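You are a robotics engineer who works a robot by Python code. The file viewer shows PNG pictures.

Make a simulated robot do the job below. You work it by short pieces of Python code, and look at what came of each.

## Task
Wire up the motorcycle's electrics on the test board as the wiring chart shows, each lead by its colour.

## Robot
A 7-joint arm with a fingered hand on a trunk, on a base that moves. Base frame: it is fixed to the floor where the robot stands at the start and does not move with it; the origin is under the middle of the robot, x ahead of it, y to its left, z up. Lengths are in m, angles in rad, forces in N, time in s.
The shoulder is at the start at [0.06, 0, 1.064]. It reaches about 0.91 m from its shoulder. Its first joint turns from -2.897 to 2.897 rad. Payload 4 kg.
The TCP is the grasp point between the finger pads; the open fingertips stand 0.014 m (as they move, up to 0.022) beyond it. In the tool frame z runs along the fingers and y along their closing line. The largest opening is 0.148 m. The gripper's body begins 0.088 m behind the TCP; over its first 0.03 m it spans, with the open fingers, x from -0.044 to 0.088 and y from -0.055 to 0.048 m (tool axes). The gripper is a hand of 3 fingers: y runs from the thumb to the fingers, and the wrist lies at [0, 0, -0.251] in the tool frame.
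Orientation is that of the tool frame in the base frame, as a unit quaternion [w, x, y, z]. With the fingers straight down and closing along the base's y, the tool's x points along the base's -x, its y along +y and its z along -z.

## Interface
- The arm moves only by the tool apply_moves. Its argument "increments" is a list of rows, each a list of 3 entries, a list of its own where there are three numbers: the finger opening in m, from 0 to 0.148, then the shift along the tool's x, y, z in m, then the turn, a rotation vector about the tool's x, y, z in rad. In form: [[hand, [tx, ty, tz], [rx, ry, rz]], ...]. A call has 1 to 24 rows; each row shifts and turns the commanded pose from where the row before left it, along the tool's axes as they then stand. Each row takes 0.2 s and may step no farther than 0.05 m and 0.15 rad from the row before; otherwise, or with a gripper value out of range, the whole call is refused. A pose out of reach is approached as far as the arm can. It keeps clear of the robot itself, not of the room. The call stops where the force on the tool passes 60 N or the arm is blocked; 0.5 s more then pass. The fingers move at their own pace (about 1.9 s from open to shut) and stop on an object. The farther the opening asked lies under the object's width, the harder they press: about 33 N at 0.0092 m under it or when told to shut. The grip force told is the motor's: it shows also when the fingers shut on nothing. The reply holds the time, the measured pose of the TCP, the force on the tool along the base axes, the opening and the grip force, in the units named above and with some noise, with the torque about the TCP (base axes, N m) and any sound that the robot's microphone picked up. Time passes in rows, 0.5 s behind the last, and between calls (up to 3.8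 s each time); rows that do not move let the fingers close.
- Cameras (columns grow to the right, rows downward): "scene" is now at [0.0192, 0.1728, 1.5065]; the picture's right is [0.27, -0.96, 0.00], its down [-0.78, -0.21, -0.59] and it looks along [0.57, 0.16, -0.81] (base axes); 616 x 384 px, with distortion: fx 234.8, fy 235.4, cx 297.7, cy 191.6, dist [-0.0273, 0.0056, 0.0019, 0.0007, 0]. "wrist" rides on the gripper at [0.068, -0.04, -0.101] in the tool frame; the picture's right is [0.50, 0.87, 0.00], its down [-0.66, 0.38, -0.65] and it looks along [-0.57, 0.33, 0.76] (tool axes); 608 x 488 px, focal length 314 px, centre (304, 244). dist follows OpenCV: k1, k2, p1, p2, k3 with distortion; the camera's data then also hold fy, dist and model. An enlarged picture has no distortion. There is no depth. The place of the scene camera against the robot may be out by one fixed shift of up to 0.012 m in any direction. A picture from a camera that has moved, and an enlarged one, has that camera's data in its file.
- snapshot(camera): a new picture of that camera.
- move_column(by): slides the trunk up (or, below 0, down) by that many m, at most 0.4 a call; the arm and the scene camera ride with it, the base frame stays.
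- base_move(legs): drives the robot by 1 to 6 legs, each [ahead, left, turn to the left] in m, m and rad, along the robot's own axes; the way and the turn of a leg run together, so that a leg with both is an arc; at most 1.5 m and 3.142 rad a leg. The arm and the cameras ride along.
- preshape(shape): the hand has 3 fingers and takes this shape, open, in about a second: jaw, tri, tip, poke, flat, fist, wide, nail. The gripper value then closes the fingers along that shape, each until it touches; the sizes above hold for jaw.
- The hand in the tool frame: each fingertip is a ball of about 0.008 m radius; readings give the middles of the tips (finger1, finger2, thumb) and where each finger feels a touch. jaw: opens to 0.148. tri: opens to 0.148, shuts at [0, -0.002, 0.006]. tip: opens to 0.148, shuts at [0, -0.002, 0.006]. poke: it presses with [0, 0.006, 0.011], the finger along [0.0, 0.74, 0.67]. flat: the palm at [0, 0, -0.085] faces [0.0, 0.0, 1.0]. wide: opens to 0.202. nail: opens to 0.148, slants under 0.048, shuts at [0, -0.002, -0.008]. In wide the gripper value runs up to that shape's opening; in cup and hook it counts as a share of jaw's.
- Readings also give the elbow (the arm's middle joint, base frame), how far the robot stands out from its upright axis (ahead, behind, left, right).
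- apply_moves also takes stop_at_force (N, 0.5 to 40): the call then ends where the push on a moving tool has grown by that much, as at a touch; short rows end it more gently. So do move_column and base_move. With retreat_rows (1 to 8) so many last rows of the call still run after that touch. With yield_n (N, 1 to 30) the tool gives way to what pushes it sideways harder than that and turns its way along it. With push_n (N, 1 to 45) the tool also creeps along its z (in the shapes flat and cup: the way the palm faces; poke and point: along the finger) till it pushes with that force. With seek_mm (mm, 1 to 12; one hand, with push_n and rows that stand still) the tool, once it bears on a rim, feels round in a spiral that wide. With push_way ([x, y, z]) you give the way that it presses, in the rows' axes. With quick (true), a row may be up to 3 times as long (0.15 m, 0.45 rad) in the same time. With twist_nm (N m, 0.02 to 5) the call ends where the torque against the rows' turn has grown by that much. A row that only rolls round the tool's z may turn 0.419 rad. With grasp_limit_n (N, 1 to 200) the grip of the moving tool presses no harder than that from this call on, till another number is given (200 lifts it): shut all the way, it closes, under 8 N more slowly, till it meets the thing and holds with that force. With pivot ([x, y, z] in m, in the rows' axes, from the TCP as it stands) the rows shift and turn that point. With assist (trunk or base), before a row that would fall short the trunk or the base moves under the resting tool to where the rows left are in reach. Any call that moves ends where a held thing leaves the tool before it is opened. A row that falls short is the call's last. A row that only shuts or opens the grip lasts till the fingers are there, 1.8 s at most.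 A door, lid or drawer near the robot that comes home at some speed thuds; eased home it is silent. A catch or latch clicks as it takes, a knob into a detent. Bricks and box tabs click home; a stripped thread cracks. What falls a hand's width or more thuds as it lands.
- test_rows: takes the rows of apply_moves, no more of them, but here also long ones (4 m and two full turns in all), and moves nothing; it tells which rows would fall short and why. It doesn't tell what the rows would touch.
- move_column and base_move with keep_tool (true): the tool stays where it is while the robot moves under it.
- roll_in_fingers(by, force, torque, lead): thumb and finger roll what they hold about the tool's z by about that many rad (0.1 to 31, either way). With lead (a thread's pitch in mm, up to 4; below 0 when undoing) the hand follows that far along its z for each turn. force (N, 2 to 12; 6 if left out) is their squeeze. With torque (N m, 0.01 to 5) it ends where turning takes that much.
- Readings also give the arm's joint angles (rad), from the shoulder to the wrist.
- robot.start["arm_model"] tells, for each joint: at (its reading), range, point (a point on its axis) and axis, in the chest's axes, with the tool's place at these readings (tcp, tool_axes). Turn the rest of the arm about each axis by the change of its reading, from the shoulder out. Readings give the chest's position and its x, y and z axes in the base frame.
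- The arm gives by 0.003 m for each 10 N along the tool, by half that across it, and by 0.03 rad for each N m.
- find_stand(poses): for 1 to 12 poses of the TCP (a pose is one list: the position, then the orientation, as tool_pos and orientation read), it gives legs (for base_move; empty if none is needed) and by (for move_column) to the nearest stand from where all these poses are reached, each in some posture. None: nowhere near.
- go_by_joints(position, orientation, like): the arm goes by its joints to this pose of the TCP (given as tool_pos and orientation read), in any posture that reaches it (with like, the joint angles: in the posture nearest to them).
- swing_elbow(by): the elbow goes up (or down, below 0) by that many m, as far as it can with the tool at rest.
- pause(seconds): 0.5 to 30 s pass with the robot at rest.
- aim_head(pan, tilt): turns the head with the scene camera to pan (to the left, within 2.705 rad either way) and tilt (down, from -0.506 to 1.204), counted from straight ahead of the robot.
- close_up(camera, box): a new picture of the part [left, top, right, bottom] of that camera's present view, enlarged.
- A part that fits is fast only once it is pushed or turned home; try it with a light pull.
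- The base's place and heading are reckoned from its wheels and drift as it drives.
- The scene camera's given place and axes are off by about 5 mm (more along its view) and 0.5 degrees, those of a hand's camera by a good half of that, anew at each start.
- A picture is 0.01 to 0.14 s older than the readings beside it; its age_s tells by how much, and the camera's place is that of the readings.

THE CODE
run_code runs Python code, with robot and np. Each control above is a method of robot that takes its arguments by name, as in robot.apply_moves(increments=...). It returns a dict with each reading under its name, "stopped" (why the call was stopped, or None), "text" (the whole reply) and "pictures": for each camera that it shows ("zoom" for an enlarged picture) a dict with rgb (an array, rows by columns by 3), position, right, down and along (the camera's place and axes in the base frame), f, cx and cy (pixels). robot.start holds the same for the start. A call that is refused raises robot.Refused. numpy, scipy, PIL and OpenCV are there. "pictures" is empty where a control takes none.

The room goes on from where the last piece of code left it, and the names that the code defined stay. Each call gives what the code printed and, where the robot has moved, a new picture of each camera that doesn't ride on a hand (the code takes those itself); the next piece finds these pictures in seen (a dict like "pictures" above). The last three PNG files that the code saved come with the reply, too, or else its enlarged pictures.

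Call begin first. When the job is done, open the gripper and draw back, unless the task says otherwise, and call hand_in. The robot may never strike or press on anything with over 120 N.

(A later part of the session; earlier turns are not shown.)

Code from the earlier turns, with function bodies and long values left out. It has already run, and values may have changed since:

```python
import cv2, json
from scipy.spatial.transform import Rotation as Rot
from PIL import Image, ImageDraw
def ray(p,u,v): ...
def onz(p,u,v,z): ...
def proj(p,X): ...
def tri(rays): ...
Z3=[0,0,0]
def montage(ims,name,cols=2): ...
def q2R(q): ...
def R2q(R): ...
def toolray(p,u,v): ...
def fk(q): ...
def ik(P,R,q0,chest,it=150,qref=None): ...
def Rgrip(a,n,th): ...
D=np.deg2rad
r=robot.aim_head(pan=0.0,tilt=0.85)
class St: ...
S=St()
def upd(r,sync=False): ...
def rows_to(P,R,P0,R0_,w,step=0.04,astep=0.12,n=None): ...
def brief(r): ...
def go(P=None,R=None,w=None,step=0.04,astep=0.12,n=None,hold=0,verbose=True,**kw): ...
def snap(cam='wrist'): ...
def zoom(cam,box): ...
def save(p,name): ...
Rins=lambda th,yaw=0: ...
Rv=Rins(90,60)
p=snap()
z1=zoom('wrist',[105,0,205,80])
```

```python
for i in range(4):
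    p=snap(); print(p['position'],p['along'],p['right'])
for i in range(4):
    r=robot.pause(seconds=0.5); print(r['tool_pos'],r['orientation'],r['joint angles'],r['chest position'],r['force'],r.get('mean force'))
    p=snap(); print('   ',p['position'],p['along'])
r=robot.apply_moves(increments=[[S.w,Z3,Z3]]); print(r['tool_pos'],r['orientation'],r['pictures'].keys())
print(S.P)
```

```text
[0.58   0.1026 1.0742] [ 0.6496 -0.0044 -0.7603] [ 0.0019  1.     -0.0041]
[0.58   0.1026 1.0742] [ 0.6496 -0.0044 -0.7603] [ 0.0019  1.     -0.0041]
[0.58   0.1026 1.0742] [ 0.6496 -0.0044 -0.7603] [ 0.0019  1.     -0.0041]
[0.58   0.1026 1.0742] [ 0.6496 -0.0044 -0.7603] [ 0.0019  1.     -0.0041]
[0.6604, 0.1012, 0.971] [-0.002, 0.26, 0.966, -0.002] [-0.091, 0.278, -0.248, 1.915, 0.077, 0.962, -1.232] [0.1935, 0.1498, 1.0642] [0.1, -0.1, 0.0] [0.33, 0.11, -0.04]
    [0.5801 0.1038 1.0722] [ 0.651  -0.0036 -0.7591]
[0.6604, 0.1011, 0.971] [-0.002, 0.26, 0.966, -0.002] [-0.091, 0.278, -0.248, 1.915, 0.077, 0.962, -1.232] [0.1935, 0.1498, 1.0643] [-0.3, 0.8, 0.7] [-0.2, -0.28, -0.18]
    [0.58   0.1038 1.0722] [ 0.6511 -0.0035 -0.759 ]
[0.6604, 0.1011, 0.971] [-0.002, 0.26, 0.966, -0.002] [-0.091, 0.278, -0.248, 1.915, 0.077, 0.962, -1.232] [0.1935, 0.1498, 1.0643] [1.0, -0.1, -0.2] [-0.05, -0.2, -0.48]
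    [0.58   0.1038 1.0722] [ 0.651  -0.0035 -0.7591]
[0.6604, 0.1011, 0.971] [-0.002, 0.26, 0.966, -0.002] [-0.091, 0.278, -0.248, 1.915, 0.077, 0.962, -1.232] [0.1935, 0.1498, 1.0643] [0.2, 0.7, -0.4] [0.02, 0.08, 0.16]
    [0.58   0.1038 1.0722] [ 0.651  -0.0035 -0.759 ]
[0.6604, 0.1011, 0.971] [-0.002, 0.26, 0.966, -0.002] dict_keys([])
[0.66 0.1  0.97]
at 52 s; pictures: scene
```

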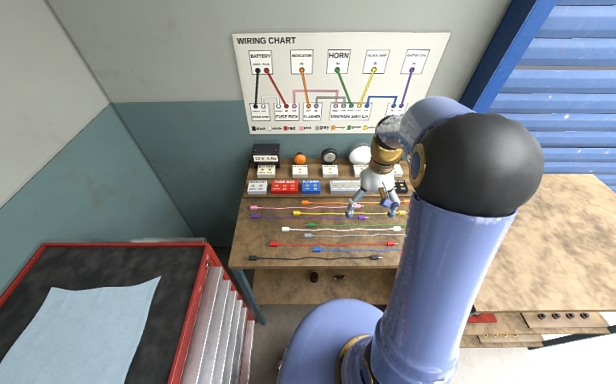

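```python
from scipy import ndimage as ndi
SK={'earth':(0.82,0.473),'regout':(0.82,0.443),'charge':(0.82,0.381),'fin':(0.82,0.351),'fout':(0.82,0.321),'flout':(0.82,0.265),'flin':(0.82,0.235),
'feed':(0.82,0.161),'turn':(0.82,0.131),'ihorn':(0.82,0.101),'light':(0.82,0.071),'run':(0.82,0.041),'spin':(0.82,-0.063),'spout':(0.82,-0.093),
'minus':(0.91,0.444),'plus':(0.91,0.414),'ind':(0.91,0.293),'horn':(0.91,0.171),'head':(0.91,0.045),'coil':(0.91,-0.09)}
SK={k:np.r_[v,0.86] for k,v in SK.items()}
def rings(z):
    im=z['rgb'].astype(float);R_,G_,B_=im[...,0],im[...,1],im[...,2]
    m=(R_>130)&(G_>0.68*R_)&(G_<0.97*R_)&(B_<0.62*R_)&(R_-B_>85)
    lab,n=ndi.label(m);out=[]
    for i,sl in enumerate(ndi.find_objects(lab)):
        c=(lab[sl]==i+1)
        if c.sum()<60: continue
        f=ndi.binary_fill_holes(c)
        if not 0.08<1-c.sum()/f.sum()<0.6: continue
        cs,_=cv2.findContours(f.astype(np.uint8),cv2.RETR_EXTERNAL,cv2.CHAIN_APPROX_NONE)
        if len(cs[0])<12: continue
        (cx,cy),(a,b),an=cv2.fitEllipse(cs[0])
        if abs(np.pi*(a+1)*(b+1)/4/f.sum()-1)>0.05: continue
        yy,xx=np.nonzero(f)
        out.append((xx.mean()+sl[1].start,yy.mean()+sl[0].start,max(a,b)+1))
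    return out
def settle(t=0.7):
    return upd(robot.pause(seconds=t))
VIEWS=[]
def view():
    r=settle(); p=snap(); det=[]
    for x0 in (0,136,272,408):
        for y0 in (0,110,220,328):
            box=[x0,y0,x0+200,y0+160]
            uv=np.array([proj(p,X) for X in SK.values()])
            if not ((uv[:,0]>box[0])&(uv[:,0]<box[2])&(uv[:,1]>box[1])&(uv[:,1]<box[3])).any(): continue
            z=zoom('wrist',box)
            for u,v,d in rings(z):
                det.append(((u-z['cx'])/z['f'],(v-z['cy'])/z['f'],d/z['f']))
    V=dict(p=p,det=det,P=S.mP.copy(),R=S.mR.copy()); VIEWS.append(V); return V
V=view()
for x,y,d in V['det']:
    p=V['p']; X=onz(p,x*p['f']+p['cx'],y*p['f']+p['cy'],0.86); print(X,d*((X-p['position'])@p['along']))
save(p,'w.png')
```

```text
[ 0.923  -0.0783  0.86  ] 0.012345988600899182
[0.8342 0.1072 0.86  ] 0.011537555184908541
[0.8348 0.0477 0.86  ] 0.011793537801244152
[0.8345 0.0774 0.86  ] 0.011631258564363613
[ 0.836  -0.0541  0.86  ] 0.012806856035480233
[0.9211 0.052  0.86  ] 0.011715513438587581
[ 0.9229 -0.0782  0.86  ] 0.012394865836429314
[0.9213 0.052  0.86  ] 0.011739676897920957
[ 0.923  -0.0782  0.86  ] 0.012499929575960486
[0.8326 0.2397 0.86  ] 0.01207442858559427
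[0.8323 0.2693 0.86  ] 0.012398304589121589
[0.8335 0.1668 0.86  ] 0.011730149188583996
[0.8342 0.1072 0.86  ] 0.011639522519555332
[0.8339 0.1369 0.86  ] 0.011654318050769349
[0.8345 0.0774 0.86  ] 0.011658795333010615
[0.918  0.2959 0.86  ] 0.012509595454834673
[0.9196 0.1767 0.86  ] 0.011751164633324918
[0.9181 0.296  0.86  ] 0.012662058625820925
[0.9197 0.1767 0.86  ] 0.012095562128320525
[0.8323 0.2693 0.86  ] 0.012431312703840468
[0.8326 0.2398 0.86  ] 0.012140656732991237
[0.918 0.296 0.86 ] 0.012576361193419568
[0.9181 0.296  0.86  ] 0.012568617882560622
at 53 s; pictures: scene, w.png
```

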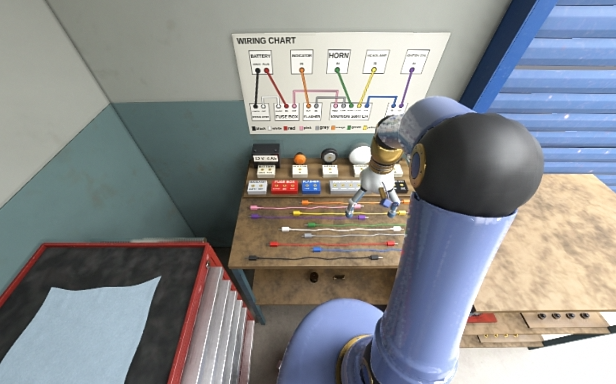

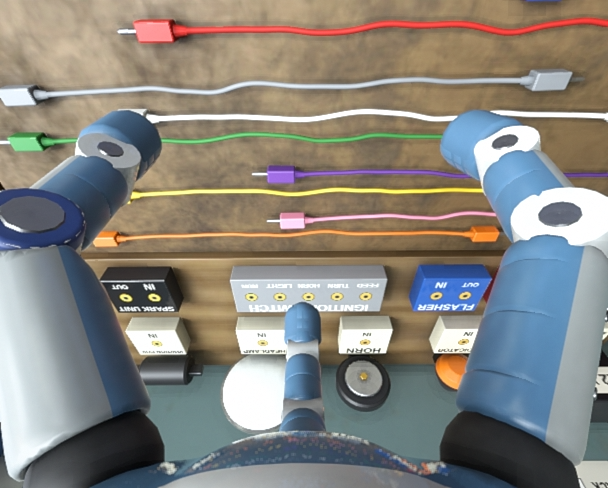

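```python
for k in SK: SK[k]=SK[k]+np.array([0.012,0.005,0])
poses=[([0.78,0.02,0.98],Rins(90,60)),([0.78,0.20,0.98],Rins(90,60)),([0.76,0.38,0.99],Rins(90,60)),
([0.80,0.38,0.99],Rins(65,0)),([0.80,0.2,0.99],Rins(65,0)),([0.80,0.02,0.99],Rins(65,0)),
([0.80,0.05,0.99],Rins(80,-40)),([0.80,0.30,0.99],Rins(80,-40)),([0.80,0.30,0.99],Rins(85,110)),([0.80,0.0,0.99],Rins(85,110)),
([0.76,0.05,1.0],Rot.from_rotvec([0,D(20),0]).as_matrix()@Rins(90,60)),([0.72,0.35,1.0],Rot.from_rotvec([0,D(10),0]).as_matrix()@Rins(90,60)),([0.72,0.3,0.99],Rins(55,30))]
ims=[]
for P,R in poses:
    t=robot.test_rows(increments=rows_to(P,R,S.P,S.R,S.w))['text']
    if 'every row is in reach' not in t: print('skip',P,t); continue
    r=go(P,R)
    if r['stopped']: break
    V=view(); print(len(V['det']),S.r['joint angles'],S.r['chest position']); ims.append(cv2.resize(V['p']['rgb'],(304,244)))
montage(ims,'views.png',4)
```

```text
P[0.7811, 0.0208, 0.9806] F[-0.8, 0.5, -0.2] M[-0.02, 0.0, -0.02] w0.1186 ff0.1  err [1.1 0.8 0.6] [-0.001  0.004 -0.002]
14 [0.098, 0.639, -0.237, 1.309, 0.148, 1.211, -1.382] [0.1935, 0.1498, 1.0642]
P[0.7809, 0.1996, 0.9817] F[-0.7, -0.3, -0.2] M[0.03, 0.0, 0.0] w0.1186 ff0.1  err [ 0.9 -0.4  1.7] [-0.004  0.001 -0.002]
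13 [-0.225, 0.6, -0.213, 1.375, 0.127, 1.18, -1.04] [0.1936, 0.1498, 1.064]
P[0.7621, 0.3782, 0.9898] F[-0.3, -0.6, 0.0] M[-0.02, 0.02, 0.01] w0.1186 ff0.1  err [ 2.1 -1.8 -0.2] [-0.004  0.001 -0.002]
16 [-0.501, 0.682, -0.148, 1.197, 0.098, 1.271, -0.682] [0.1935, 0.1499, 1.064]
P[0.8017, 0.3784, 0.9904] F[-0.1, -0.5, 0.2] M[0.03, 0.0, 0.0] w0.1186 ff0.1  err [ 1.7 -1.6  0.4] [ 0.001  0.006 -0.006]
25 [-0.831, 0.562, -0.513, 1.545, 0.126, 0.698, 0.37] [0.1928, 0.1487, 1.0638]
P[0.8014, 0.1978, 0.9913] F[0.1, -0.1, 0.0] M[-0.03, -0.01, 0.0] w0.1186 ff0.0  err [ 1.4 -2.2  1.3] [ 0.002  0.002 -0.001]
19 [-0.442, 0.391, -0.422, 1.784, 0.22, 0.572, -0.068] [0.1928, 0.1486, 1.0638]
P[0.8006, 0.0213, 0.993] F[-0.3, -0.9, -0.8] M[0.0, -0.01, 0.01] w0.1186 ff0.1  err [0.6 1.3 3. ] [ 0.002  0.004 -0.001]
6 [0.017, 0.426, -0.347, 1.719, 0.45, 0.646, -0.609] [0.1928, 0.1486, 1.0641]
P[0.8007, 0.0506, 0.9921] F[0.1, -0.7, 0.4] M[-0.04, 0.02, -0.01] w0.1186 ff0.0  err [0.7 0.6 2.1] [-0.003 -0.002 -0.005]
8 [-0.262, 0.621, -0.621, 1.428, 0.309, 1.042, 0.332] [0.1929, 0.1486, 1.0641]
P[0.8024, 0.3005, 0.9911] F[0.1, -0.8, -0.1] M[0.0, 0.01, 0.01] w0.1186 ff0.0  err [2.4 0.5 1.1] [-0.004 -0.005 -0.005]
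21 [-0.689, 0.703, -0.613, 1.283, 0.264, 1.152, 0.829] [0.1928, 0.1487, 1.0636]
P[0.8016, 0.3019, 0.9917] F[-0.3, -0.8, -0.5] M[-0.01, -0.01, -0.02] w0.1186 ff0.0  err [1.6 1.9 1.7] [ 0.003 -0.003  0.003]
21 [-0.209, 0.717, 0.023, 1.126, 0.077, 1.304, -1.705] [0.1929, 0.1487, 1.0642]
P[0.801, -0.0005, 0.9933] F[-0.3, -0.6, 0.3] M[0.02, -0.03, -0.03] w0.1186 ff0.0  err [ 1.  -0.5  3.3] [ 0.005 -0.002 -0.003]
26 [0.286, 0.756, -0.042, 1.056, 0.103, 1.382, -2.251] [0.1938, 0.1497, 1.064]
P[0.7607, 0.0508, 1.0027] F[0.2, -0.2, 0.5] M[0.01, -0.01, -0.06] w0.1186 ff0.1  err [0.7 0.8 2.7] [-0.002 -0.001 -0.006]
27 [0.068, 0.859, -0.239, 0.897, 0.098, 1.738, -1.295] [0.1938, 0.1497, 1.064]
P[0.7216, 0.3498, 1.0023] F[0.1, -0.1, -1.4] M[0.0, 0.01, -0.01] w0.1186 ff0.1  err [ 1.6 -0.2  2.3] [-0.005  0.001 -0.   ]
27 [-0.454, 0.644, -0.147, 1.243, 0.145, 1.428, -0.742] [0.1939, 0.1486, 1.0654]
P[0.7224, 0.3005, 0.9915] F[0.2, -1.1, 0.0] M[0.01, -0.03, -0.02] w0.1186 ff0.0  err [2.4 0.5 1.5] [ 0.003  0.002 -0.002]
27 [-0.278, 0.168, -0.066, 2.152, 0.672, 0.297, -0.894] [0.1938, 0.1485, 1.0654]
at 88 s; pictures: scene, views.png
```

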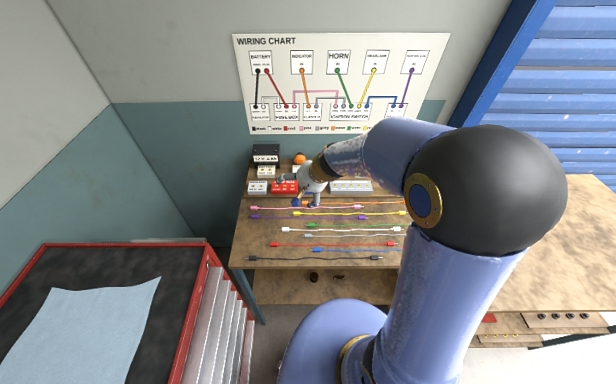

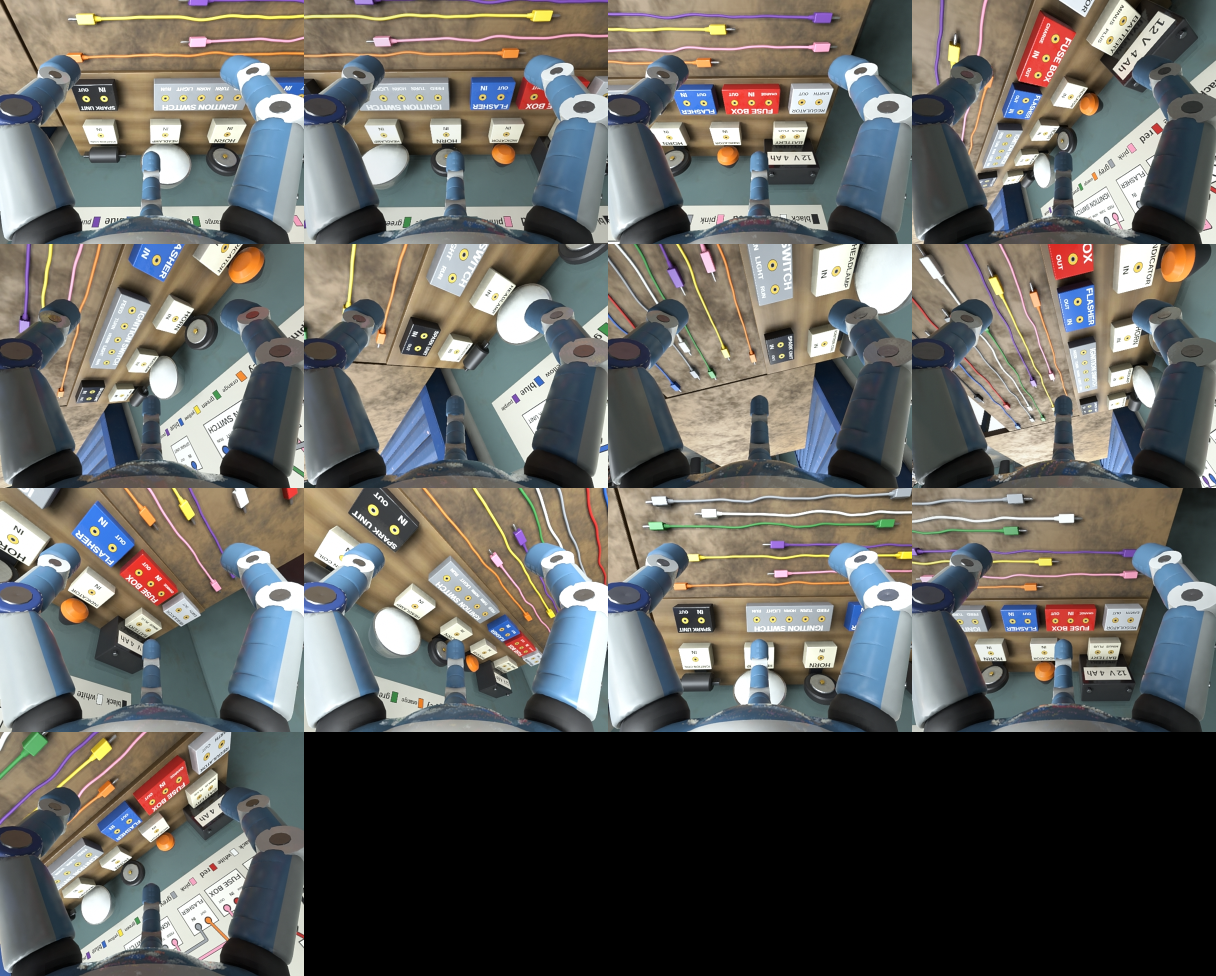

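```python
from scipy.optimize import least_squares
names=list(SK)
def camR(p): 
    M=np.c_[p['right'],p['down'],p['along']]; U,_,Vt=np.linalg.svd(M); return U@Vt
obs=[]
for i,V in enumerate(VIEWS):
    p=V['p']; got={}
    for x,y,d in V['det']:
        X=onz(p,x*p['f']+p['cx'],y*p['f']+p['cy'],0.86)
        ds=[np.linalg.norm(X-SK[k]) for k in names]; j=int(np.argmin(ds))
        if ds[j]<0.014: got.setdefault(j,[]).append((x,y))
    for j,l in got.items(): obs.append((i,j,*np.mean(l,0)))
print(len(obs),np.bincount([o[1] for o in obs]))
def resid(x,pervw=False):
    t=x[:3];Rc=Rot.from_rotvec(x[3:6]).as_matrix();s=1+x[6];zc=x[7];XY=x[8:48].reshape(20,2)
    out=[]
    for i,j,a,b in obs:
        p=VIEWS[i]['p'];R=camR(p);o=p['position']+R@t;R=R@Rc
        c=R.T@(np.r_[XY[j],zc]-o)
        out+= [(s*c[0]/c[2]-a)*c[2]*1000,(s*c[1]/c[2]-b)*c[2]*1000]
    return np.array(out)
x0=np.r_[np.zeros(7),0.86,np.array([SK[k][:2] for k in names]).ravel()]
sol=least_squares(resid,x0,loss='soft_l1',f_scale=0.3,x_scale=1e-3)
x=sol.x;rs=resid(x).reshape(-1,2)
print('t',x[:3],'r',x[3:6],'s',x[6],'z',x[7],'rms',rs.std(0))
for i in range(len(VIEWS)):
    m=[k for k,o in enumerate(obs) if o[0]==i]; print(i,len(m),rs[m].mean(0).round(2),rs[m].std(0).round(2))
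for k,xy in zip(names,x[8:48].reshape(20,2)): print(k,xy)
```

```text
144 [ 4  4  6  6  8  9 10 10  9  8  8  7  6  4  5  5 10 12  8  5]
t [ 0.0008 -0.0015 -0.0034] r [-0.004   0.0017  0.0018] s 0.006057239430309355 z 0.8527198303119664 rms [0.7683 0.764 ]
0 12 [-0.54  0.95] [0.36 0.13]
1 10 [0.56 1.98] [0.48 0.3 ]
2 10 [-0.05 -0.1 ] [0.19 0.2 ]
3 11 [ 1.63 -0.02] [0.19 0.23]
4 12 [ 0.01 -0.61] [0.15 0.4 ]
5 11 [-0.69  0.46] [0.29 0.22]
6 4 [-1.28 -0.62] [0.14 0.38]
7 5 [-0.23 -0.39] [0.28 0.26]
8 7 [ 0.04 -0.31] [0.16 0.28]
9 11 [ 0.34 -0.36] [0.35 0.46]
10 15 [-0.19 -0.73] [0.27 0.32]
11 9 [ 1.63 -0.16] [0.48 0.15]
12 13 [-0.34  0.07] [0.14 0.12]
13 14 [0.24 0.56] [0.14 0.28]
earth [0.8416 0.4876]
regout [0.8419 0.4567]
charge [0.8426 0.3962]
fin [0.8428 0.3651]
fout [0.843 0.334]
flout [0.8432 0.2774]
flin [0.8435 0.2466]
feed [0.8439 0.1704]
turn [0.8441 0.1393]
ihorn [0.8443 0.1082]
light [0.845  0.0772]
run [0.8454 0.0459]
spin [ 0.8461 -0.0599]
spout [ 0.8463 -0.0911]
minus [0.9321 0.461 ]
plus [0.9324 0.43  ]
ind [0.9334 0.3056]
horn [0.934  0.1805]
head [0.9352 0.0508]
coil [ 0.9368 -0.0861]
at 88 s; pictures: none, as the robot has not moved
```

```python
nv=len(VIEWS)
def resid2(x,ws=True):
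    t=x[:3];Rc=Rot.from_rotvec(x[3:6]).as_matrix();zc=x[7];XY=x[8:48].reshape(20,2);dv=x[48:].reshape(nv,6)
    out=[]
    cams=[]
    for i in range(nv):
        p=VIEWS[i]['p'];R=camR(p);o=p['position']+R@t+dv[i,:3];cams.append((o,Rot.from_rotvec(dv[i,3:]).as_matrix()@R@Rc))
    for i,j,a,b in obs:
        o,R=cams[i]
        c=R.T@(np.r_[XY[j],zc]-o)
        out+= [(c[0]/c[2]-a)*313.6/0.12,(c[1]/c[2]-b)*313.6/0.12]
    return np.r_[out,(dv[:,:3]/0.001).ravel(),(dv[:,3:]/0.003).ravel(),x[6]*1000,x[:3]/0.003,x[3:6]/0.005]
sol=least_squares(resid2,np.r_[x,np.zeros(nv*6)],loss='soft_l1',f_scale=2,x_scale=1e-3)
x2=sol.x
print('t',x2[:3],'r',x2[3:6],'z',x2[7],'rms px',resid2(x2)[:2*len(obs)].std()*0.12)
for i in range(nv): print(i,(x2[48:].reshape(nv,6)[i]*1000).round(1))
for k,xy in zip(names,x2[8:48].reshape(20,2)): print(k,xy)
```

```text
t [ 0.0004  0.0003 -0.0021] r [-0.0004  0.0029  0.003 ] z 0.8538873586635838 rms px 0.044490291410834666
0 [ 0.4 -0.7  0.9 -0.2 -0.4  0.2]
1 [ 2.   1.1 -0.1 -1.2 -0.4 -1. ]
2 [-1.  -0.4  0.8 -0.8 -0.8  1.5]
3 [-0.3  1.   0.6  2.1 -0.3 -0.6]
4 [ 0.2 -0.  -0.6 -0.2 -1.   0.8]
5 [-1.  -0.9  1.3  0.8  0.9  1.8]
6 [-1.3 -0.1 -0.6  0.2  0.6  0.3]
7 [ 0.5 -0.5 -1.4  1.2  2.3 -0.6]
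8 [ 0.4  0.4 -0.6 -0.7 -0.7 -2. ]
9 [ 0.2  0.1 -0.9  0.1  0.3  0.5]
10 [-0.1 -0.6 -0.3 -0.2  0.5 -0.1]
11 [-0.6  1.3  0.7  1.4  1.5 -0.7]
12 [-0.  -0.3  0.2 -0.7 -0.4 -0.2]
13 [ 0.8 -0.3 -0.1  0.4 -2.3 -0.4]
earth [0.8421 0.4875]
regout [0.8423 0.4565]
charge [0.8427 0.396 ]
fin [0.8428 0.3649]
fout [0.843 0.334]
flout [0.8433 0.2774]
flin [0.8436 0.2465]
feed [0.8441 0.1701]
turn [0.8443 0.1389]
ihorn [0.8444 0.1079]
light [0.8446 0.0769]
run [0.8449 0.0458]
spin [ 0.8456 -0.0597]
spout [ 0.8457 -0.0908]
minus [0.9323 0.461 ]
plus [0.9325 0.43  ]
ind [0.9333 0.3055]
horn [0.9341 0.1805]
head [0.9349 0.0504]
coil [ 0.9358 -0.0848]
at 88 s; pictures: none, as the robot has not moved
```

```python
CT=x2[:3].copy();CR=Rot.from_rotvec(x2[3:6]).as_matrix();ZS=x2[7]
SK={k:np.r_[xy,ZS] for k,xy in zip(names,x2[8:48].reshape(20,2))}
def fix(p):
    p=dict(p);R=camR(p);p['position']=p['position']+R@CT;R=R@CR
    p['right'],p['down'],p['along']=R.T; return p
def wsnap(): return fix(snap('wrist'))
def wzoom(box): return fix(zoom('wrist',box))
def wzoom_at(X,half=50,p=None):
    p=p or wsnap(); u,v=proj(p,X); hw=half;hh=half*488/608
    u=np.clip(u,hw,608-hw);v=np.clip(v,hh,488-hh)
    return wzoom([u-hw,v-hh,u+hw,v+hh])
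Xp=np.array([0.557,0.066,0.827])
go([0.62,0.08,0.93],Rins(90,60)); settle()
A1=wzoom_at(Xp,80)
go([0.52,0.066,0.90],Rins(90,60)); settle()
A2=wzoom_at(Xp,80)
montage([A1['rgb'],A2['rgb']],'m.png')
```

```text
P[0.6213, 0.0816, 0.9321] F[-0.4, -0.4, -0.3] M[-0.03, 0.02, 0.0] w0.1186 ff0.0  err [1.3 1.6 2.1] [ 0.007 -0.004 -0.   ]
P[0.519, 0.0656, 0.9013] F[-0.3, -0.4, 0.5] M[-0.02, 0.01, -0.02] w0.1186 ff0.0  err [-1.  -0.4  1.3] [ 0.005 -0.005 -0.   ]
at 92 s; pictures: scene, m.png
```

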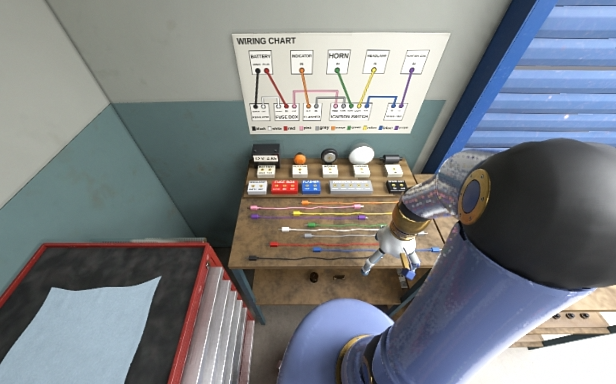

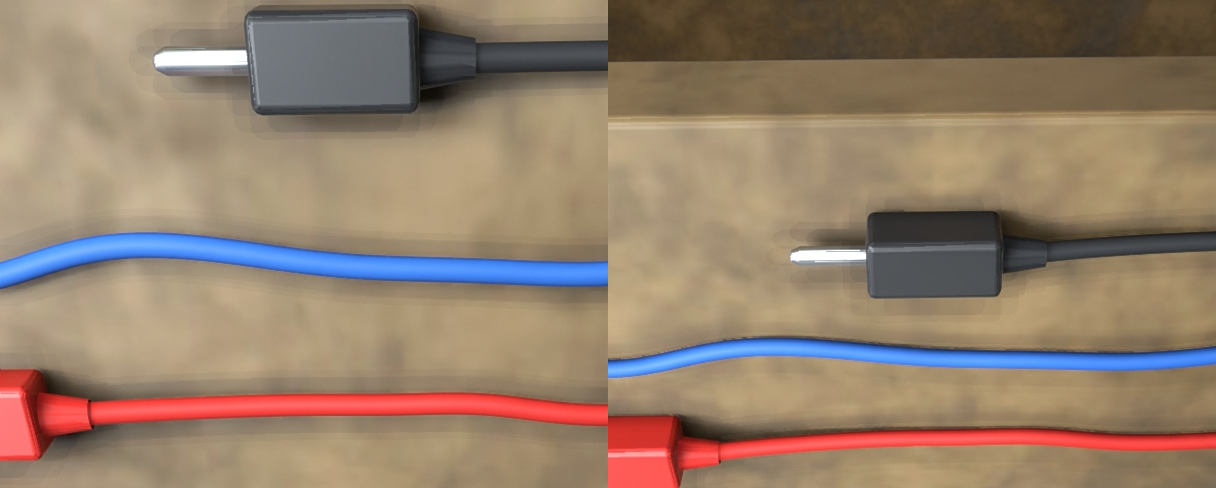

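```python
pts={'tip':((153,61),(790-608,257)),'top far front':((251,115),(868-608,299)),'top far rear':((420,113),(1003-608,297)),'top near front':((245,10),(866-608,246)),'top near rear':((419,8),(1003-608,244)),'boot end':((476,57),(1047-608,253)),'red boot end':((91,414),(721-608,452))}
for k,(a,b) in pts.items(): print(k,tri([ray(A1,*a),ray(A2,*b)]))
# bottom near edge from A2 (vertical side face)
Xn=tri([ray(A1,332,9),ray(A2,934-608,245)])[0]
o,d=ray(A2,934-608,211); print('bottom',o+d*(Xn[0]-o[0])/d[0],Xn)
for uv in [(300,117)]: print(onz(A2,*uv,0.82))
dep=(np.array([0.56,0.07,0.826])-A1['position'])@A1['along']; print('px mm',dep/A1['f']*1000)
```

```text
tip (array([0.5593, 0.0444, 0.8278]), [np.float64(4.953903301869361e-05), np.float64(4.9539033018638226e-05)])
top far front (array([0.5651, 0.0582, 0.8326]), [np.float64(2.5171504808658162e-05), np.float64(2.5171504808650522e-05)])
top far rear (array([0.5649, 0.0823, 0.8324]), [np.float64(2.6178131197778057e-05), np.float64(2.6178131197746317e-05)])
top near front (array([0.5532, 0.0585, 0.8334]), [np.float64(0.0002420684216317976), np.float64(0.0002420684216318001)])
top near rear (array([0.5531, 0.082 , 0.8333]), [np.float64(0.00023473969527304422), np.float64(0.00023473969527304593)])
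boot end (array([0.5589, 0.0902, 0.8274]), [np.float64(3.249827005803556e-05), np.float64(3.2498270058019966e-05)])
red boot end (array([0.6076, 0.0264, 0.8271]), [np.float64(8.857533830000026e-05), np.float64(8.857533830001448e-05)])
bottom [0.5532 0.0701 0.8225] [0.5532 0.0702 0.8333]
[0.5361 0.0656 0.82  ]
px mm 0.1432480265304814
at 92 s; pictures: none, as the robot has not moved
```

```python
ZT=0.821
UP=np.array([0,0,1.])
def pick_pose(C,a,th,af=-0.006,h=0.0085,yf=0.009):
    a=np.array(a,float);a/=np.linalg.norm(a)
    R=Rgrip(a,UP,D(th)); F=np.r_[C[0],C[1],ZT+h]+af*a
    return F-R@np.array([0,yf,0.006]),R
def ok(P,R):
    t=robot.test_rows(increments=rows_to(P,R,S.P,S.R,S.w,step=0.1,astep=0.3))['text']
    if 'every row is in reach' not in t: print(t); return False
    return True
C=np.array([0.559,0.0703,0.827]);a=np.array([0,-1.,0])
P,R=pick_pose(C,a,45)
go(S.P+[0.03,0,0.05],w=0.024)
if ok(P+[0,0,0.06],R):
    go(P+[0,0,0.06],R); go(P+[0,0,0.025],R); settle()
    p=wsnap(); z=wzoom_at(C,110,p); montage([p['rgb'],z['rgb']],'m.png'); print(S.r['text'])
```

```text
P[0.5499, 0.0644, 0.9536] F[-0.2, -0.2, 0.3] M[0.01, -0.02, -0.01] w0.0910 ff0.1  err [-0.1 -1.6  3.6] [ 0.006 -0.002 -0.   ]
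P[0.5611, 0.0749, 0.9011] F[0.5, -0.7, -0.6] M[0.01, -0.02, 0.01] w0.0241 ff0.1  err [2.1 0.7 1. ] [-0.005  0.     0.   ]
P[0.5608, 0.0743, 0.8648] F[-0.5, 0.7, 0.7] M[0.01, 0.03, -0.01] w0.0241 ff0.0  err [ 1.8  0.1 -0.3] [-0.002 -0.001 -0.002]
time: 96.8
tool_pos: [0.5608, 0.0742, 0.865]
orientation: [0.0, 0.001, 0.924, -0.384]
force: [-0.4, 0.7, 0.3]
mean force: [-0.02, -0.02, -0.38]
moment: [0.03, -0.01, 0.01]
gripper_width: 0.0241
finger_force: 0.1
shape: tip
fingertips: [[0.0171, 0.0098, 0.0063], [-0.017, 0.0096, 0.0065], [-0.0001, -0.0206, 0.0055]]
joint angles: [-0.517, 0.518, -0.225, 2.339, -0.923, 0.829, -0.431]
elbow: [0.4303, 0.2396, 1.3403]
trunk travel left (down, up): [-0.499, 0.091]
robot x, y, heading: [0.1936, 0.1504, 0.008]
stands out: [0.425, 0.317, 0.329, 0.261]
chest position: [0.1935, 0.1495, 1.0657]
chest axes: [[1.0, 0.007, -0.0001], [-0.007, 1.0, -0.0001], [0.0001, 0.0001, 1.0]]
head pan, tilt: [-0.002, 0.85]
at 97 s; pictures: scene, m.png
```

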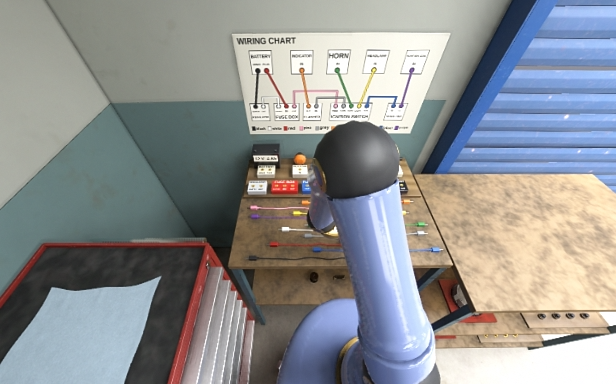

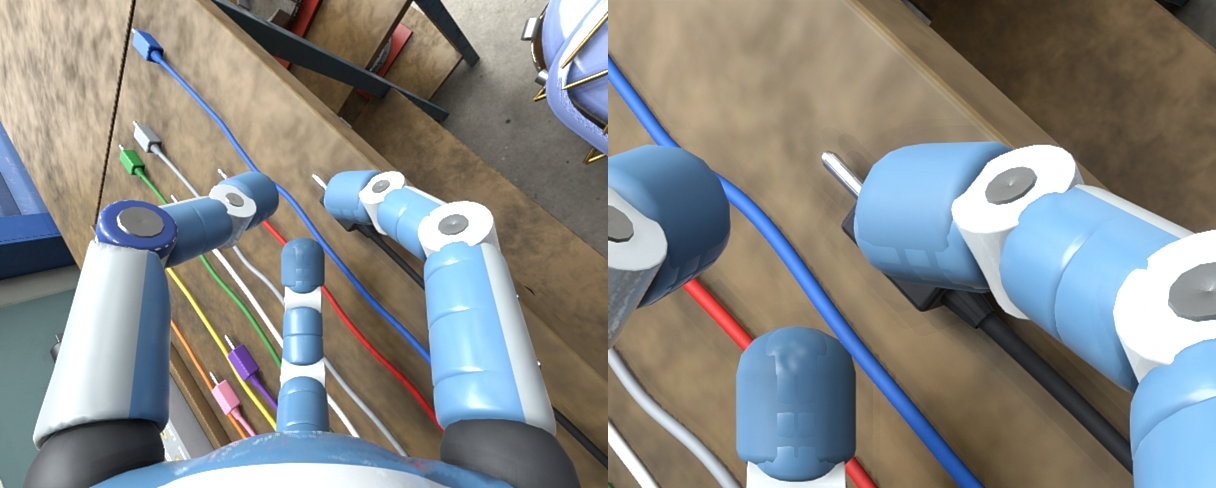

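```python
def plug_lines(C,Rp):
    # Rp columns: a (to pin), s, n
    L=[];hx,hy=0.012,0.006
    cs=[np.array([i*hx,j*hy,k*hy]) for i in(-1,1) for j in(-1,1) for k in(-1,1)]
    for i in range(8):
        for j in range(i+1,8):
            if np.sum(cs[i]!=cs[j])==1: L.append((C+Rp@cs[i],C+Rp@cs[j]))
    L.append((C+Rp[:,0]*0.012,C+Rp[:,0]*0.026));L.append((C-Rp[:,0]*0.012,C-Rp[:,0]*0.02))
    return L
def draw(p,lines=(),pts=(),col=(0,255,0),img=None):
    im=p['rgb'].copy() if img is None else img
    for A,B in lines:
        cv2.line(im,tuple(np.round(proj(p,A)*16).astype(int).tolist()),tuple(np.round(proj(p,B)*16).astype(int).tolist()),col,1,cv2.LINE_AA,4)
    for X in pts: cv2.circle(im,tuple(np.round(proj(p,X)*16).astype(int).tolist()),48,(255,0,255),1,cv2.LINE_AA,4)
    return im
def Rflat(a): a=np.array(a,float);return np.c_[a,np.cross(UP,a),UP]
im1=draw(z,plug_lines(C,Rflat(a)))
print(onz(z,824-608,153,0.827),onz(z,983-608,318,0.827))
go(P+[-0.0015,0,0.008],R)
r=go(P+[-0.0015,0,-0.004],R,step=0.002,stop_at_force=2.5); print(r['text'])
settle(); p=wsnap(); z=wzoom_at(C,110,p); montage([im1,draw(z,plug_lines(C,Rflat(a)))],'m.png')
print(P,S.mP)
```

```text
[0.5593 0.044  0.827 ] [0.559  0.0895 0.827 ]
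P[0.5579, 0.0734, 0.8494] F[-0.3, -0.6, 0.6] M[0.02, -0.01, -0.02] w0.0241 ff0.0  err [ 0.4 -0.8  1.3] [-0.002 -0.001 -0.002]
P[0.5588, 0.0748, 0.8396] F[-1.1, 0.0, 2.0] M[-0.01, 0.03, -0.02] w0.0242 ff0.0  err [1.3 0.6 3.5] [-0.002 -0.001 -0.002]
time: 98.9
tool_pos: [0.5588, 0.0748, 0.8396]
orientation: [0.0, 0.001, 0.924, -0.384]
force: [-1.1, 0.0, 2.0]
moment: [-0.01, 0.03, -0.02]
gripper_width: 0.0242
finger_force: 0.0
shape: tip
fingertips: [[0.0167, 0.0092, 0.0063], [-0.0172, 0.011, 0.0057], [-0.0001, -0.0206, 0.0055]]
touch: [[0.0128, 0.0129, 0.0151], [-0.0134, 0.0129, 0.0147], -]
joint angles: [-0.548, 0.604, -0.255, 2.334, -0.939, 0.763, -0.372]
elbow: [0.4465, 0.2577, 1.3218]
joints allow a turn about the tool's z of: [5.236, -2.793]
trunk travel left (down, up): [-0.499, 0.091]
robot x, y, heading: [0.1935, 0.1505, 0.008]
stands out: [0.424, 0.317, 0.329, 0.261]
chest position: [0.1939, 0.1502, 1.0644]
chest axes: [[1.0, 0.007, 0.0], [-0.007, 1.0, -0.0002], [0.0, 0.0002, 1.0]]
head pan, tilt: [-0.002, 0.85]
[0.559  0.0742 0.8401] [0.559  0.0744 0.8391]
at 100 s; pictures: scene, m.png
```

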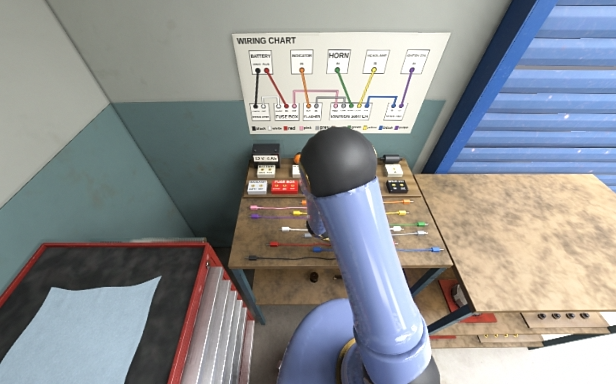

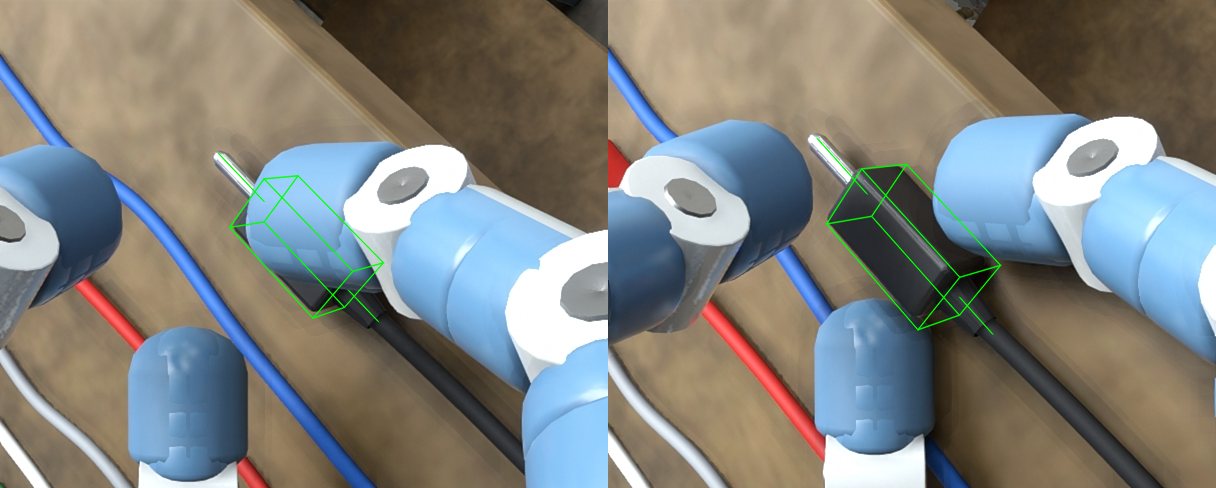

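```python
upd(S.r,True)
ims=[]
def fing(r): return 'w%.4f ff%.1f tips%s touch%s'%(r['gripper_width'],r['finger_force'],r['fingertips'],r.get('touch'))
for w in [0.016,0.012,0.008]:
    r=go(w=w,hold=2,grasp_limit_n=8); print(fing(r))
    ims.append(wzoom([200,130,420,306])['rgb'])
montage(ims,'m.png',2)
```

```text
P[0.5589, 0.0744, 0.8381] F[-0.04, 0.24, 0.73] M[0.03, -0.01, 0.02] w0.0183 ff8.1  err [-0.1  0.  -1. ] [0.    0.003 0.001]
w0.0183 ff8.1 tips[[0.0118, 0.0039, 0.0034], [-0.0121, 0.0041, 0.0036], [0.0004, -0.0092, 0.0017]] touch[[0.0056, 0.0039, 0.0039], [-0.0066, 0.0037, 0.0022], None]
P[0.5589, 0.0744, 0.8381] F[-0.09, 0.13, -0.09] M[-0.02, -0.01, 0.02] w0.0175 ff7.7  err [-0.1  0.  -1. ] [0.    0.003 0.001]
w0.0175 ff7.7 tips[[0.0112, 0.0046, 0.004], [-0.0121, 0.0041, 0.0036], [0.0004, -0.0092, 0.0017]] touch[[0.0066, 0.0042, 0.0041], [-0.0062, 0.0036, 0.0025], None]
P[0.5589, 0.0744, 0.8381] F[0.01, 0.17, -0.06] M[-0.03, 0.02, 0.01] w0.0177 ff8.0  err [-0.1  0.  -1. ] [0.    0.003 0.001]
w0.0177 ff8.0 tips[[0.0112, 0.0046, 0.004], [-0.0121, 0.0041, 0.0036], [0.0004, -0.0092, 0.0017]] touch[[0.0063, 0.0043, 0.0046], [-0.0061, 0.0041, 0.0034], None]
at 113 s; pictures: scene, m.png
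```

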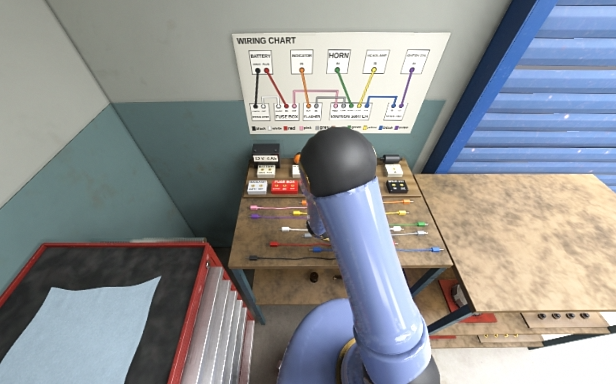

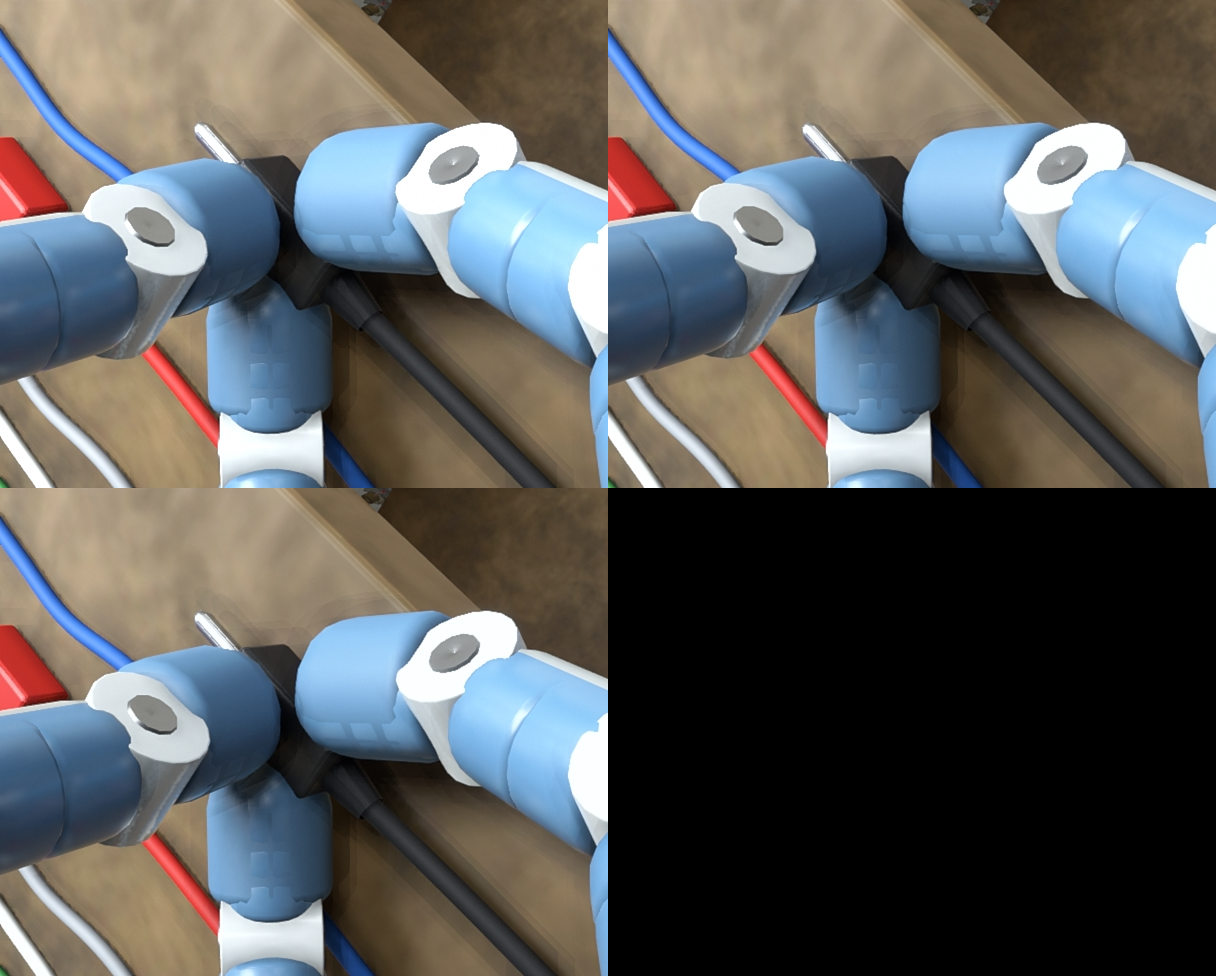

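```python
ims=[wzoom([200,130,420,306])['rgb']]
r=go(S.P+[0,0,0.03],step=0.008,hold=2); print(fing(r))
ims.append(wzoom([200,130,420,306])['rgb'])
r=go(w=0.0,hold=4,grasp_limit_n=15); print(fing(r))
ims.append(wzoom([200,130,420,306])['rgb'])
r=go(w=0.0,hold=4,grasp_limit_n=25); print(fing(r))
ims.append(wzoom([200,130,420,306])['rgb'])
montage(ims,'m.png',2)
```

```text
P[0.5586, 0.0749, 0.8678] F[0.18, -0.04, -0.52] M[0.03, 0.01, -0.01] w0.0177 ff8.2  err [-0.4  0.5 -1.3] [0.    0.003 0.001]
w0.0177 ff8.2 tips[[0.0112, 0.0046, 0.004], [-0.0121, 0.0041, 0.0036], [0.0004, -0.0092, 0.0017]] touch[[0.0054, 0.0036, 0.0035], [-0.006, 0.0044, 0.003], None]
P[0.5587, 0.0749, 0.8677] F[0.16, 0.16, 0.08] M[0.01, 0.0, 0.01] w0.0177 ff15.4  err [-0.3  0.5 -1.4] [0.    0.003 0.001]
w0.0177 ff15.4 tips[[0.0117, 0.0027, 0.0031], [-0.0109, 0.0031, 0.0027], [-0.0009, -0.0063, 0.0011]] touch[[0.0058, 0.0031, 0.0032], [-0.0059, 0.0028, 0.0034], [-0.0005, -0.0018, 0.0048]]
P[0.5586, 0.0749, 0.8677] F[0.06, -0.02, 0.44] M[0.02, -0.02, -0.01] w0.0174 ff24.9  err [-0.4  0.5 -1.4] [0.    0.003 0.001]
w0.0174 ff24.9 tips[[0.0109, 0.0016, 0.0038], [-0.0106, 0.002, 0.002], [0.0001, -0.0043, 0.0001]] touch[[0.006, 0.0019, 0.0029], [-0.0064, 0.0024, 0.0032], [0.0013, -0.0019, 0.0052]]
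at 120 s; pictures: scene, m.png
```

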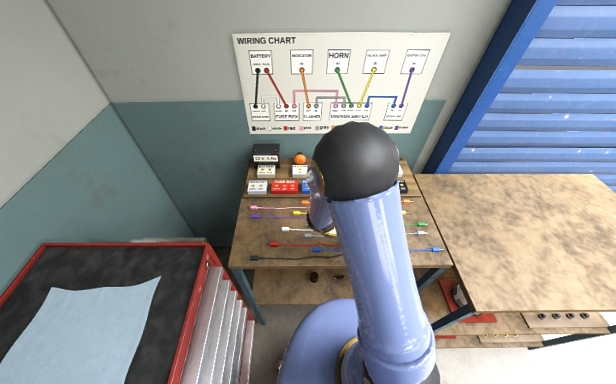

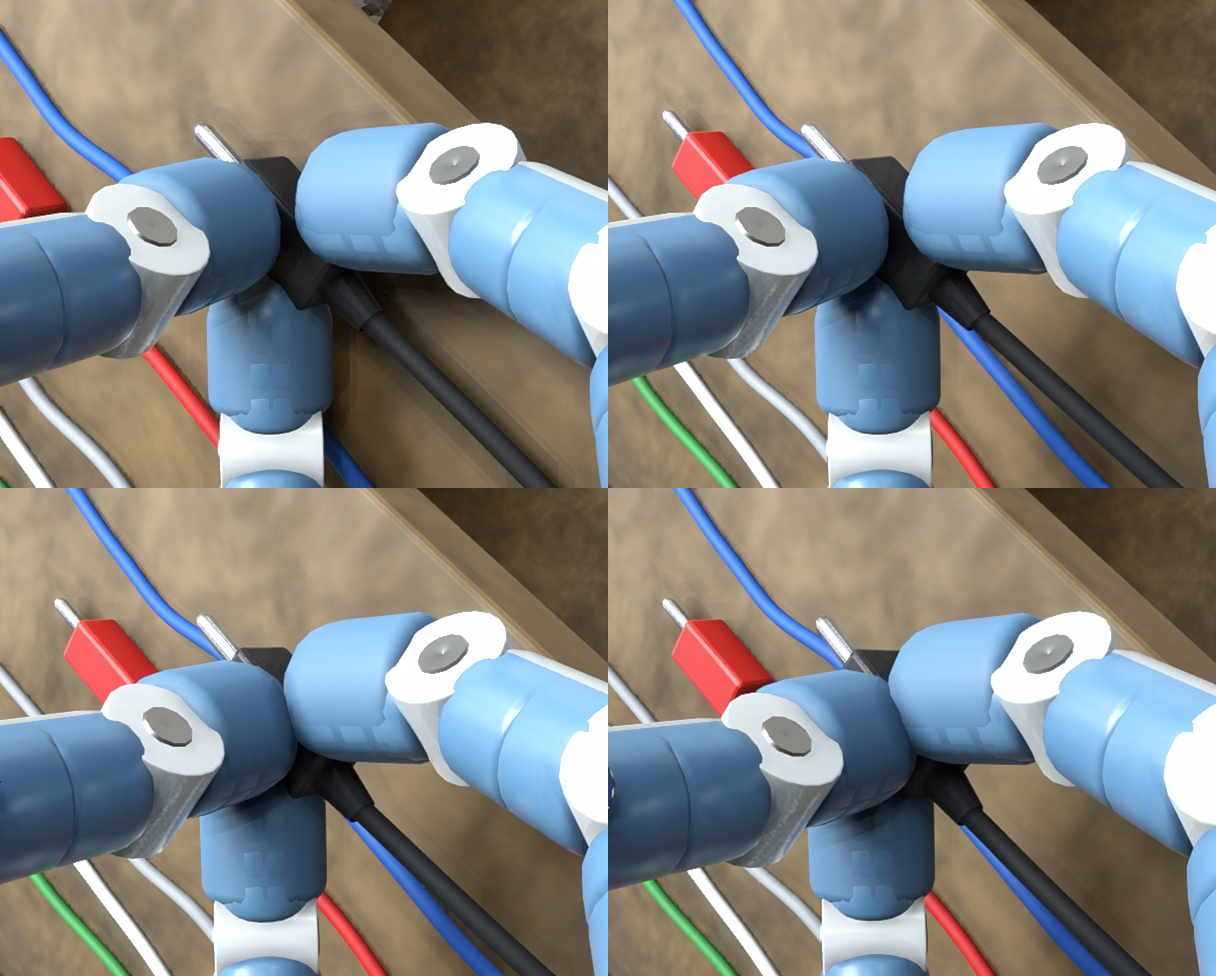

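```python
# true camera pose in tool frame
def cam_tool():
    l=[];Rs=[]
    for V in VIEWS:
        p=fix(V['p']); l.append(V['R'].T@(p['position']-V['P'])); Rs.append(V['R'].T@camR(p))
    return np.mean(l,0),Rot.from_matrix(Rs).mean().as_matrix(),np.std(l,0)
CPT,CRT,sd=cam_tool(); print(CPT,CRT,sd)
def intool(z):
    q=dict(z); q['position']=CPT; q['right'],q['down'],q['along']=CRT.T; return q
def toolpose(p):
    R=camR(p)@CRT.T; return p['position']-R@CPT,R
def onx(q,uv,x=0.0):
    o,d=ray(q,*uv); return o+d*(x-o[0])/d[0]
z=wzoom([200,130,420,306]); q=intool(z)
for nm,t,b in [('table',None,None),('8N',(199,128),(372,323)),('15N',(201,130),(364,326)),('25N',(212,133),(361,328))]:
    if t is None: continue
    T=onx(q,t);B=onx(q,b);d=T-B;print(nm,T,B,np.linalg.norm(d),np.degrees(np.arctan2(d[2],-d[1])))
z=wzoom([250,160,360,260]); save(z,'m.png')
```

```text
[ 0.0705 -0.0396 -0.1034] [[ 0.4997 -0.6565 -0.5651]
 [ 0.8662  0.3757  0.3294]
 [-0.004  -0.6541  0.7564]] [0.0013 0.0009 0.0009]
8N [ 0.     -0.0159  0.0303] [ 0.      0.0167 -0.002 ] 0.04586686193225949 44.72249575408495
15N [ 0.     -0.0155  0.03  ] [ 0.      0.0151 -0.0036] 0.0453899865766522 47.68742548224747
25N [ 0.     -0.0134  0.0308] [ 0.      0.0145 -0.0044] 0.04489180113454441 51.595919903289285
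at 120 s; pictures: m.png
```

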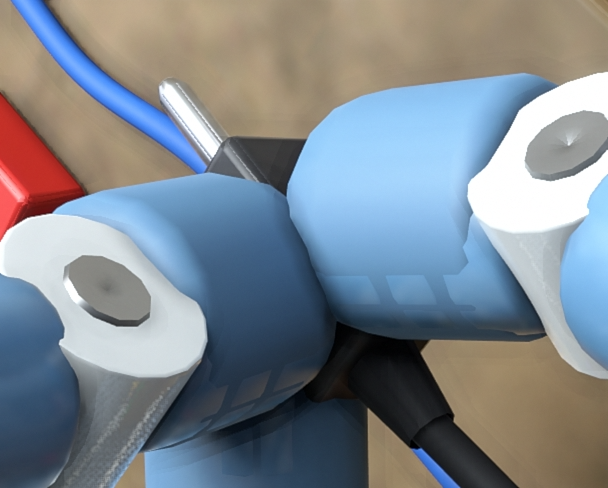

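```python
for i,V in enumerate(VIEWS):
    p=V['p']; print(i,(V['R'].T@(p['position']-V['P'])*1000).round(1),(Rot.from_matrix(V['R'].T@camR(p)@CRT.T).as_rotvec()*1000).round(1), (V['R'].T@(fix(p)['position']+x2[48:].reshape(nv,6)[i,:3]-V['P'])*1000).round(1))
def resid3(x):
    t=x[:3];Rc=Rot.from_rotvec(x[3:6]).as_matrix()@CRT;zc=x[7];XY=x[8:48].reshape(20,2)
    out=[]
    for i,j,a,b in obs:
        V=VIEWS[i];o=V['P']+V['R']@t;R=V['R']@Rc
        c=R.T@(np.r_[XY[j],zc]-o)
        out+= [(c[0]/c[2]-a)*c[2]*1000,(c[1]/c[2]-b)*c[2]*1000]
    return np.r_[out,x[6]]
x0=x2[:48].copy();x0[:3]=CPT;x0[3:7]=0
sol=least_squares(resid3,x0,loss='soft_l1',f_scale=0.3,x_scale=1e-3);x3=sol.x;rs=resid3(x3)[:-1].reshape(-1,2)
print(x3[:8],rs.std(0))
for i in range(len(VIEWS)):
    m=[k for k,o in enumerate(obs) if o[0]==i]; print(i,len(m),rs[m].mean(0).round(2),rs[m].std(0).round(2))
```

```text
0 [  71.2  -38.5 -100.8] [ 3.2 -2.8 -0.8] [  71.7  -39.1 -103.5]
1 [  71.7  -41.1 -103.1] [ 4.7 -0.8  1.3] [  71.7  -39.3 -104.8]
2 [ 68.2 -38.7 -99.8] [0.8 0.5 3.7] [  70.1  -39.8 -102.4]
3 [  67.5  -39.5 -101.2] [ 4.  -1.9  1.3] [  69.5  -39.  -103.6]
4 [  70.2  -38.9 -102.5] [ 1.5 -0.5 -0.5] [  71.4  -39.1 -103.7]
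5 [  70.4  -39.8 -100.5] [ 3.6 -1.1 -0.6] [  70.7  -40.3 -103.9]
6 [  69.5  -37.7 -101.6] [ 7.6 -1.5 -2. ] [  70.5  -39.4 -103.4]
7 [  69.2  -40.5 -102.6] [ 1.1 -3.5  1.7] [  70.4  -40.3 -102.9]
8 [  67.3  -39.3 -103. ] [ 4.2 -0.1 -2. ] [  69.1  -39.5 -104.2]
9 [  69.4  -40.3 -101.7] [ 3.5 -4.6 -1.7] [  70.3  -40.5 -102.6]
10 [  69.   -38.9 -101.2] [ 5.2 -1.7 -2.1] [  70.6  -39.6 -102.8]
11 [  67.5  -39.8 -101. ] [ 6.4 -4.1 -1.6] [  70.   -39.3 -103.3]
12 [  69.   -38.6 -101.3] [ 3.8 -0.  -0.9] [  70.1  -39.1 -103.4]
13 [  69.6  -40.3 -101.8] [ 4.1 -2.1 -1.7] [  70.2  -40.1 -103.2]
[ 0.0696 -0.0399 -0.1043  0.0005  0.0029 -0.0037  0.      0.8544] [0.5725 0.634 ]
0 12 [0.75 0.68] [0.34 0.27]
1 10 [0.1 0.3] [0.39 0.3 ]
2 10 [-0.07 -0.32] [0.17 0.28]
3 11 [-0.03  0.43] [0.21 0.13]
4 12 [ 1.45 -0.46] [0.15 0.3 ]
5 11 [ 0.02 -0.92] [0.24 0.35]
6 4 [ 0.1  -0.56] [0.12 0.37]
7 5 [-0.83  0.42] [0.51 0.15]
8 7 [-0.64  1.51] [0.18 0.17]
9 11 [-0.   -0.14] [0.14 0.12]
10 15 [-0.11 -0.47] [0.21 0.27]
11 9 [-0.4   0.33] [0.22 0.26]
12 13 [-0.01 -0.47] [0.17 0.24]
13 14 [-0.08  0.41] [0.12 0.14]
at 120 s; pictures: none, as the robot has not moved
```

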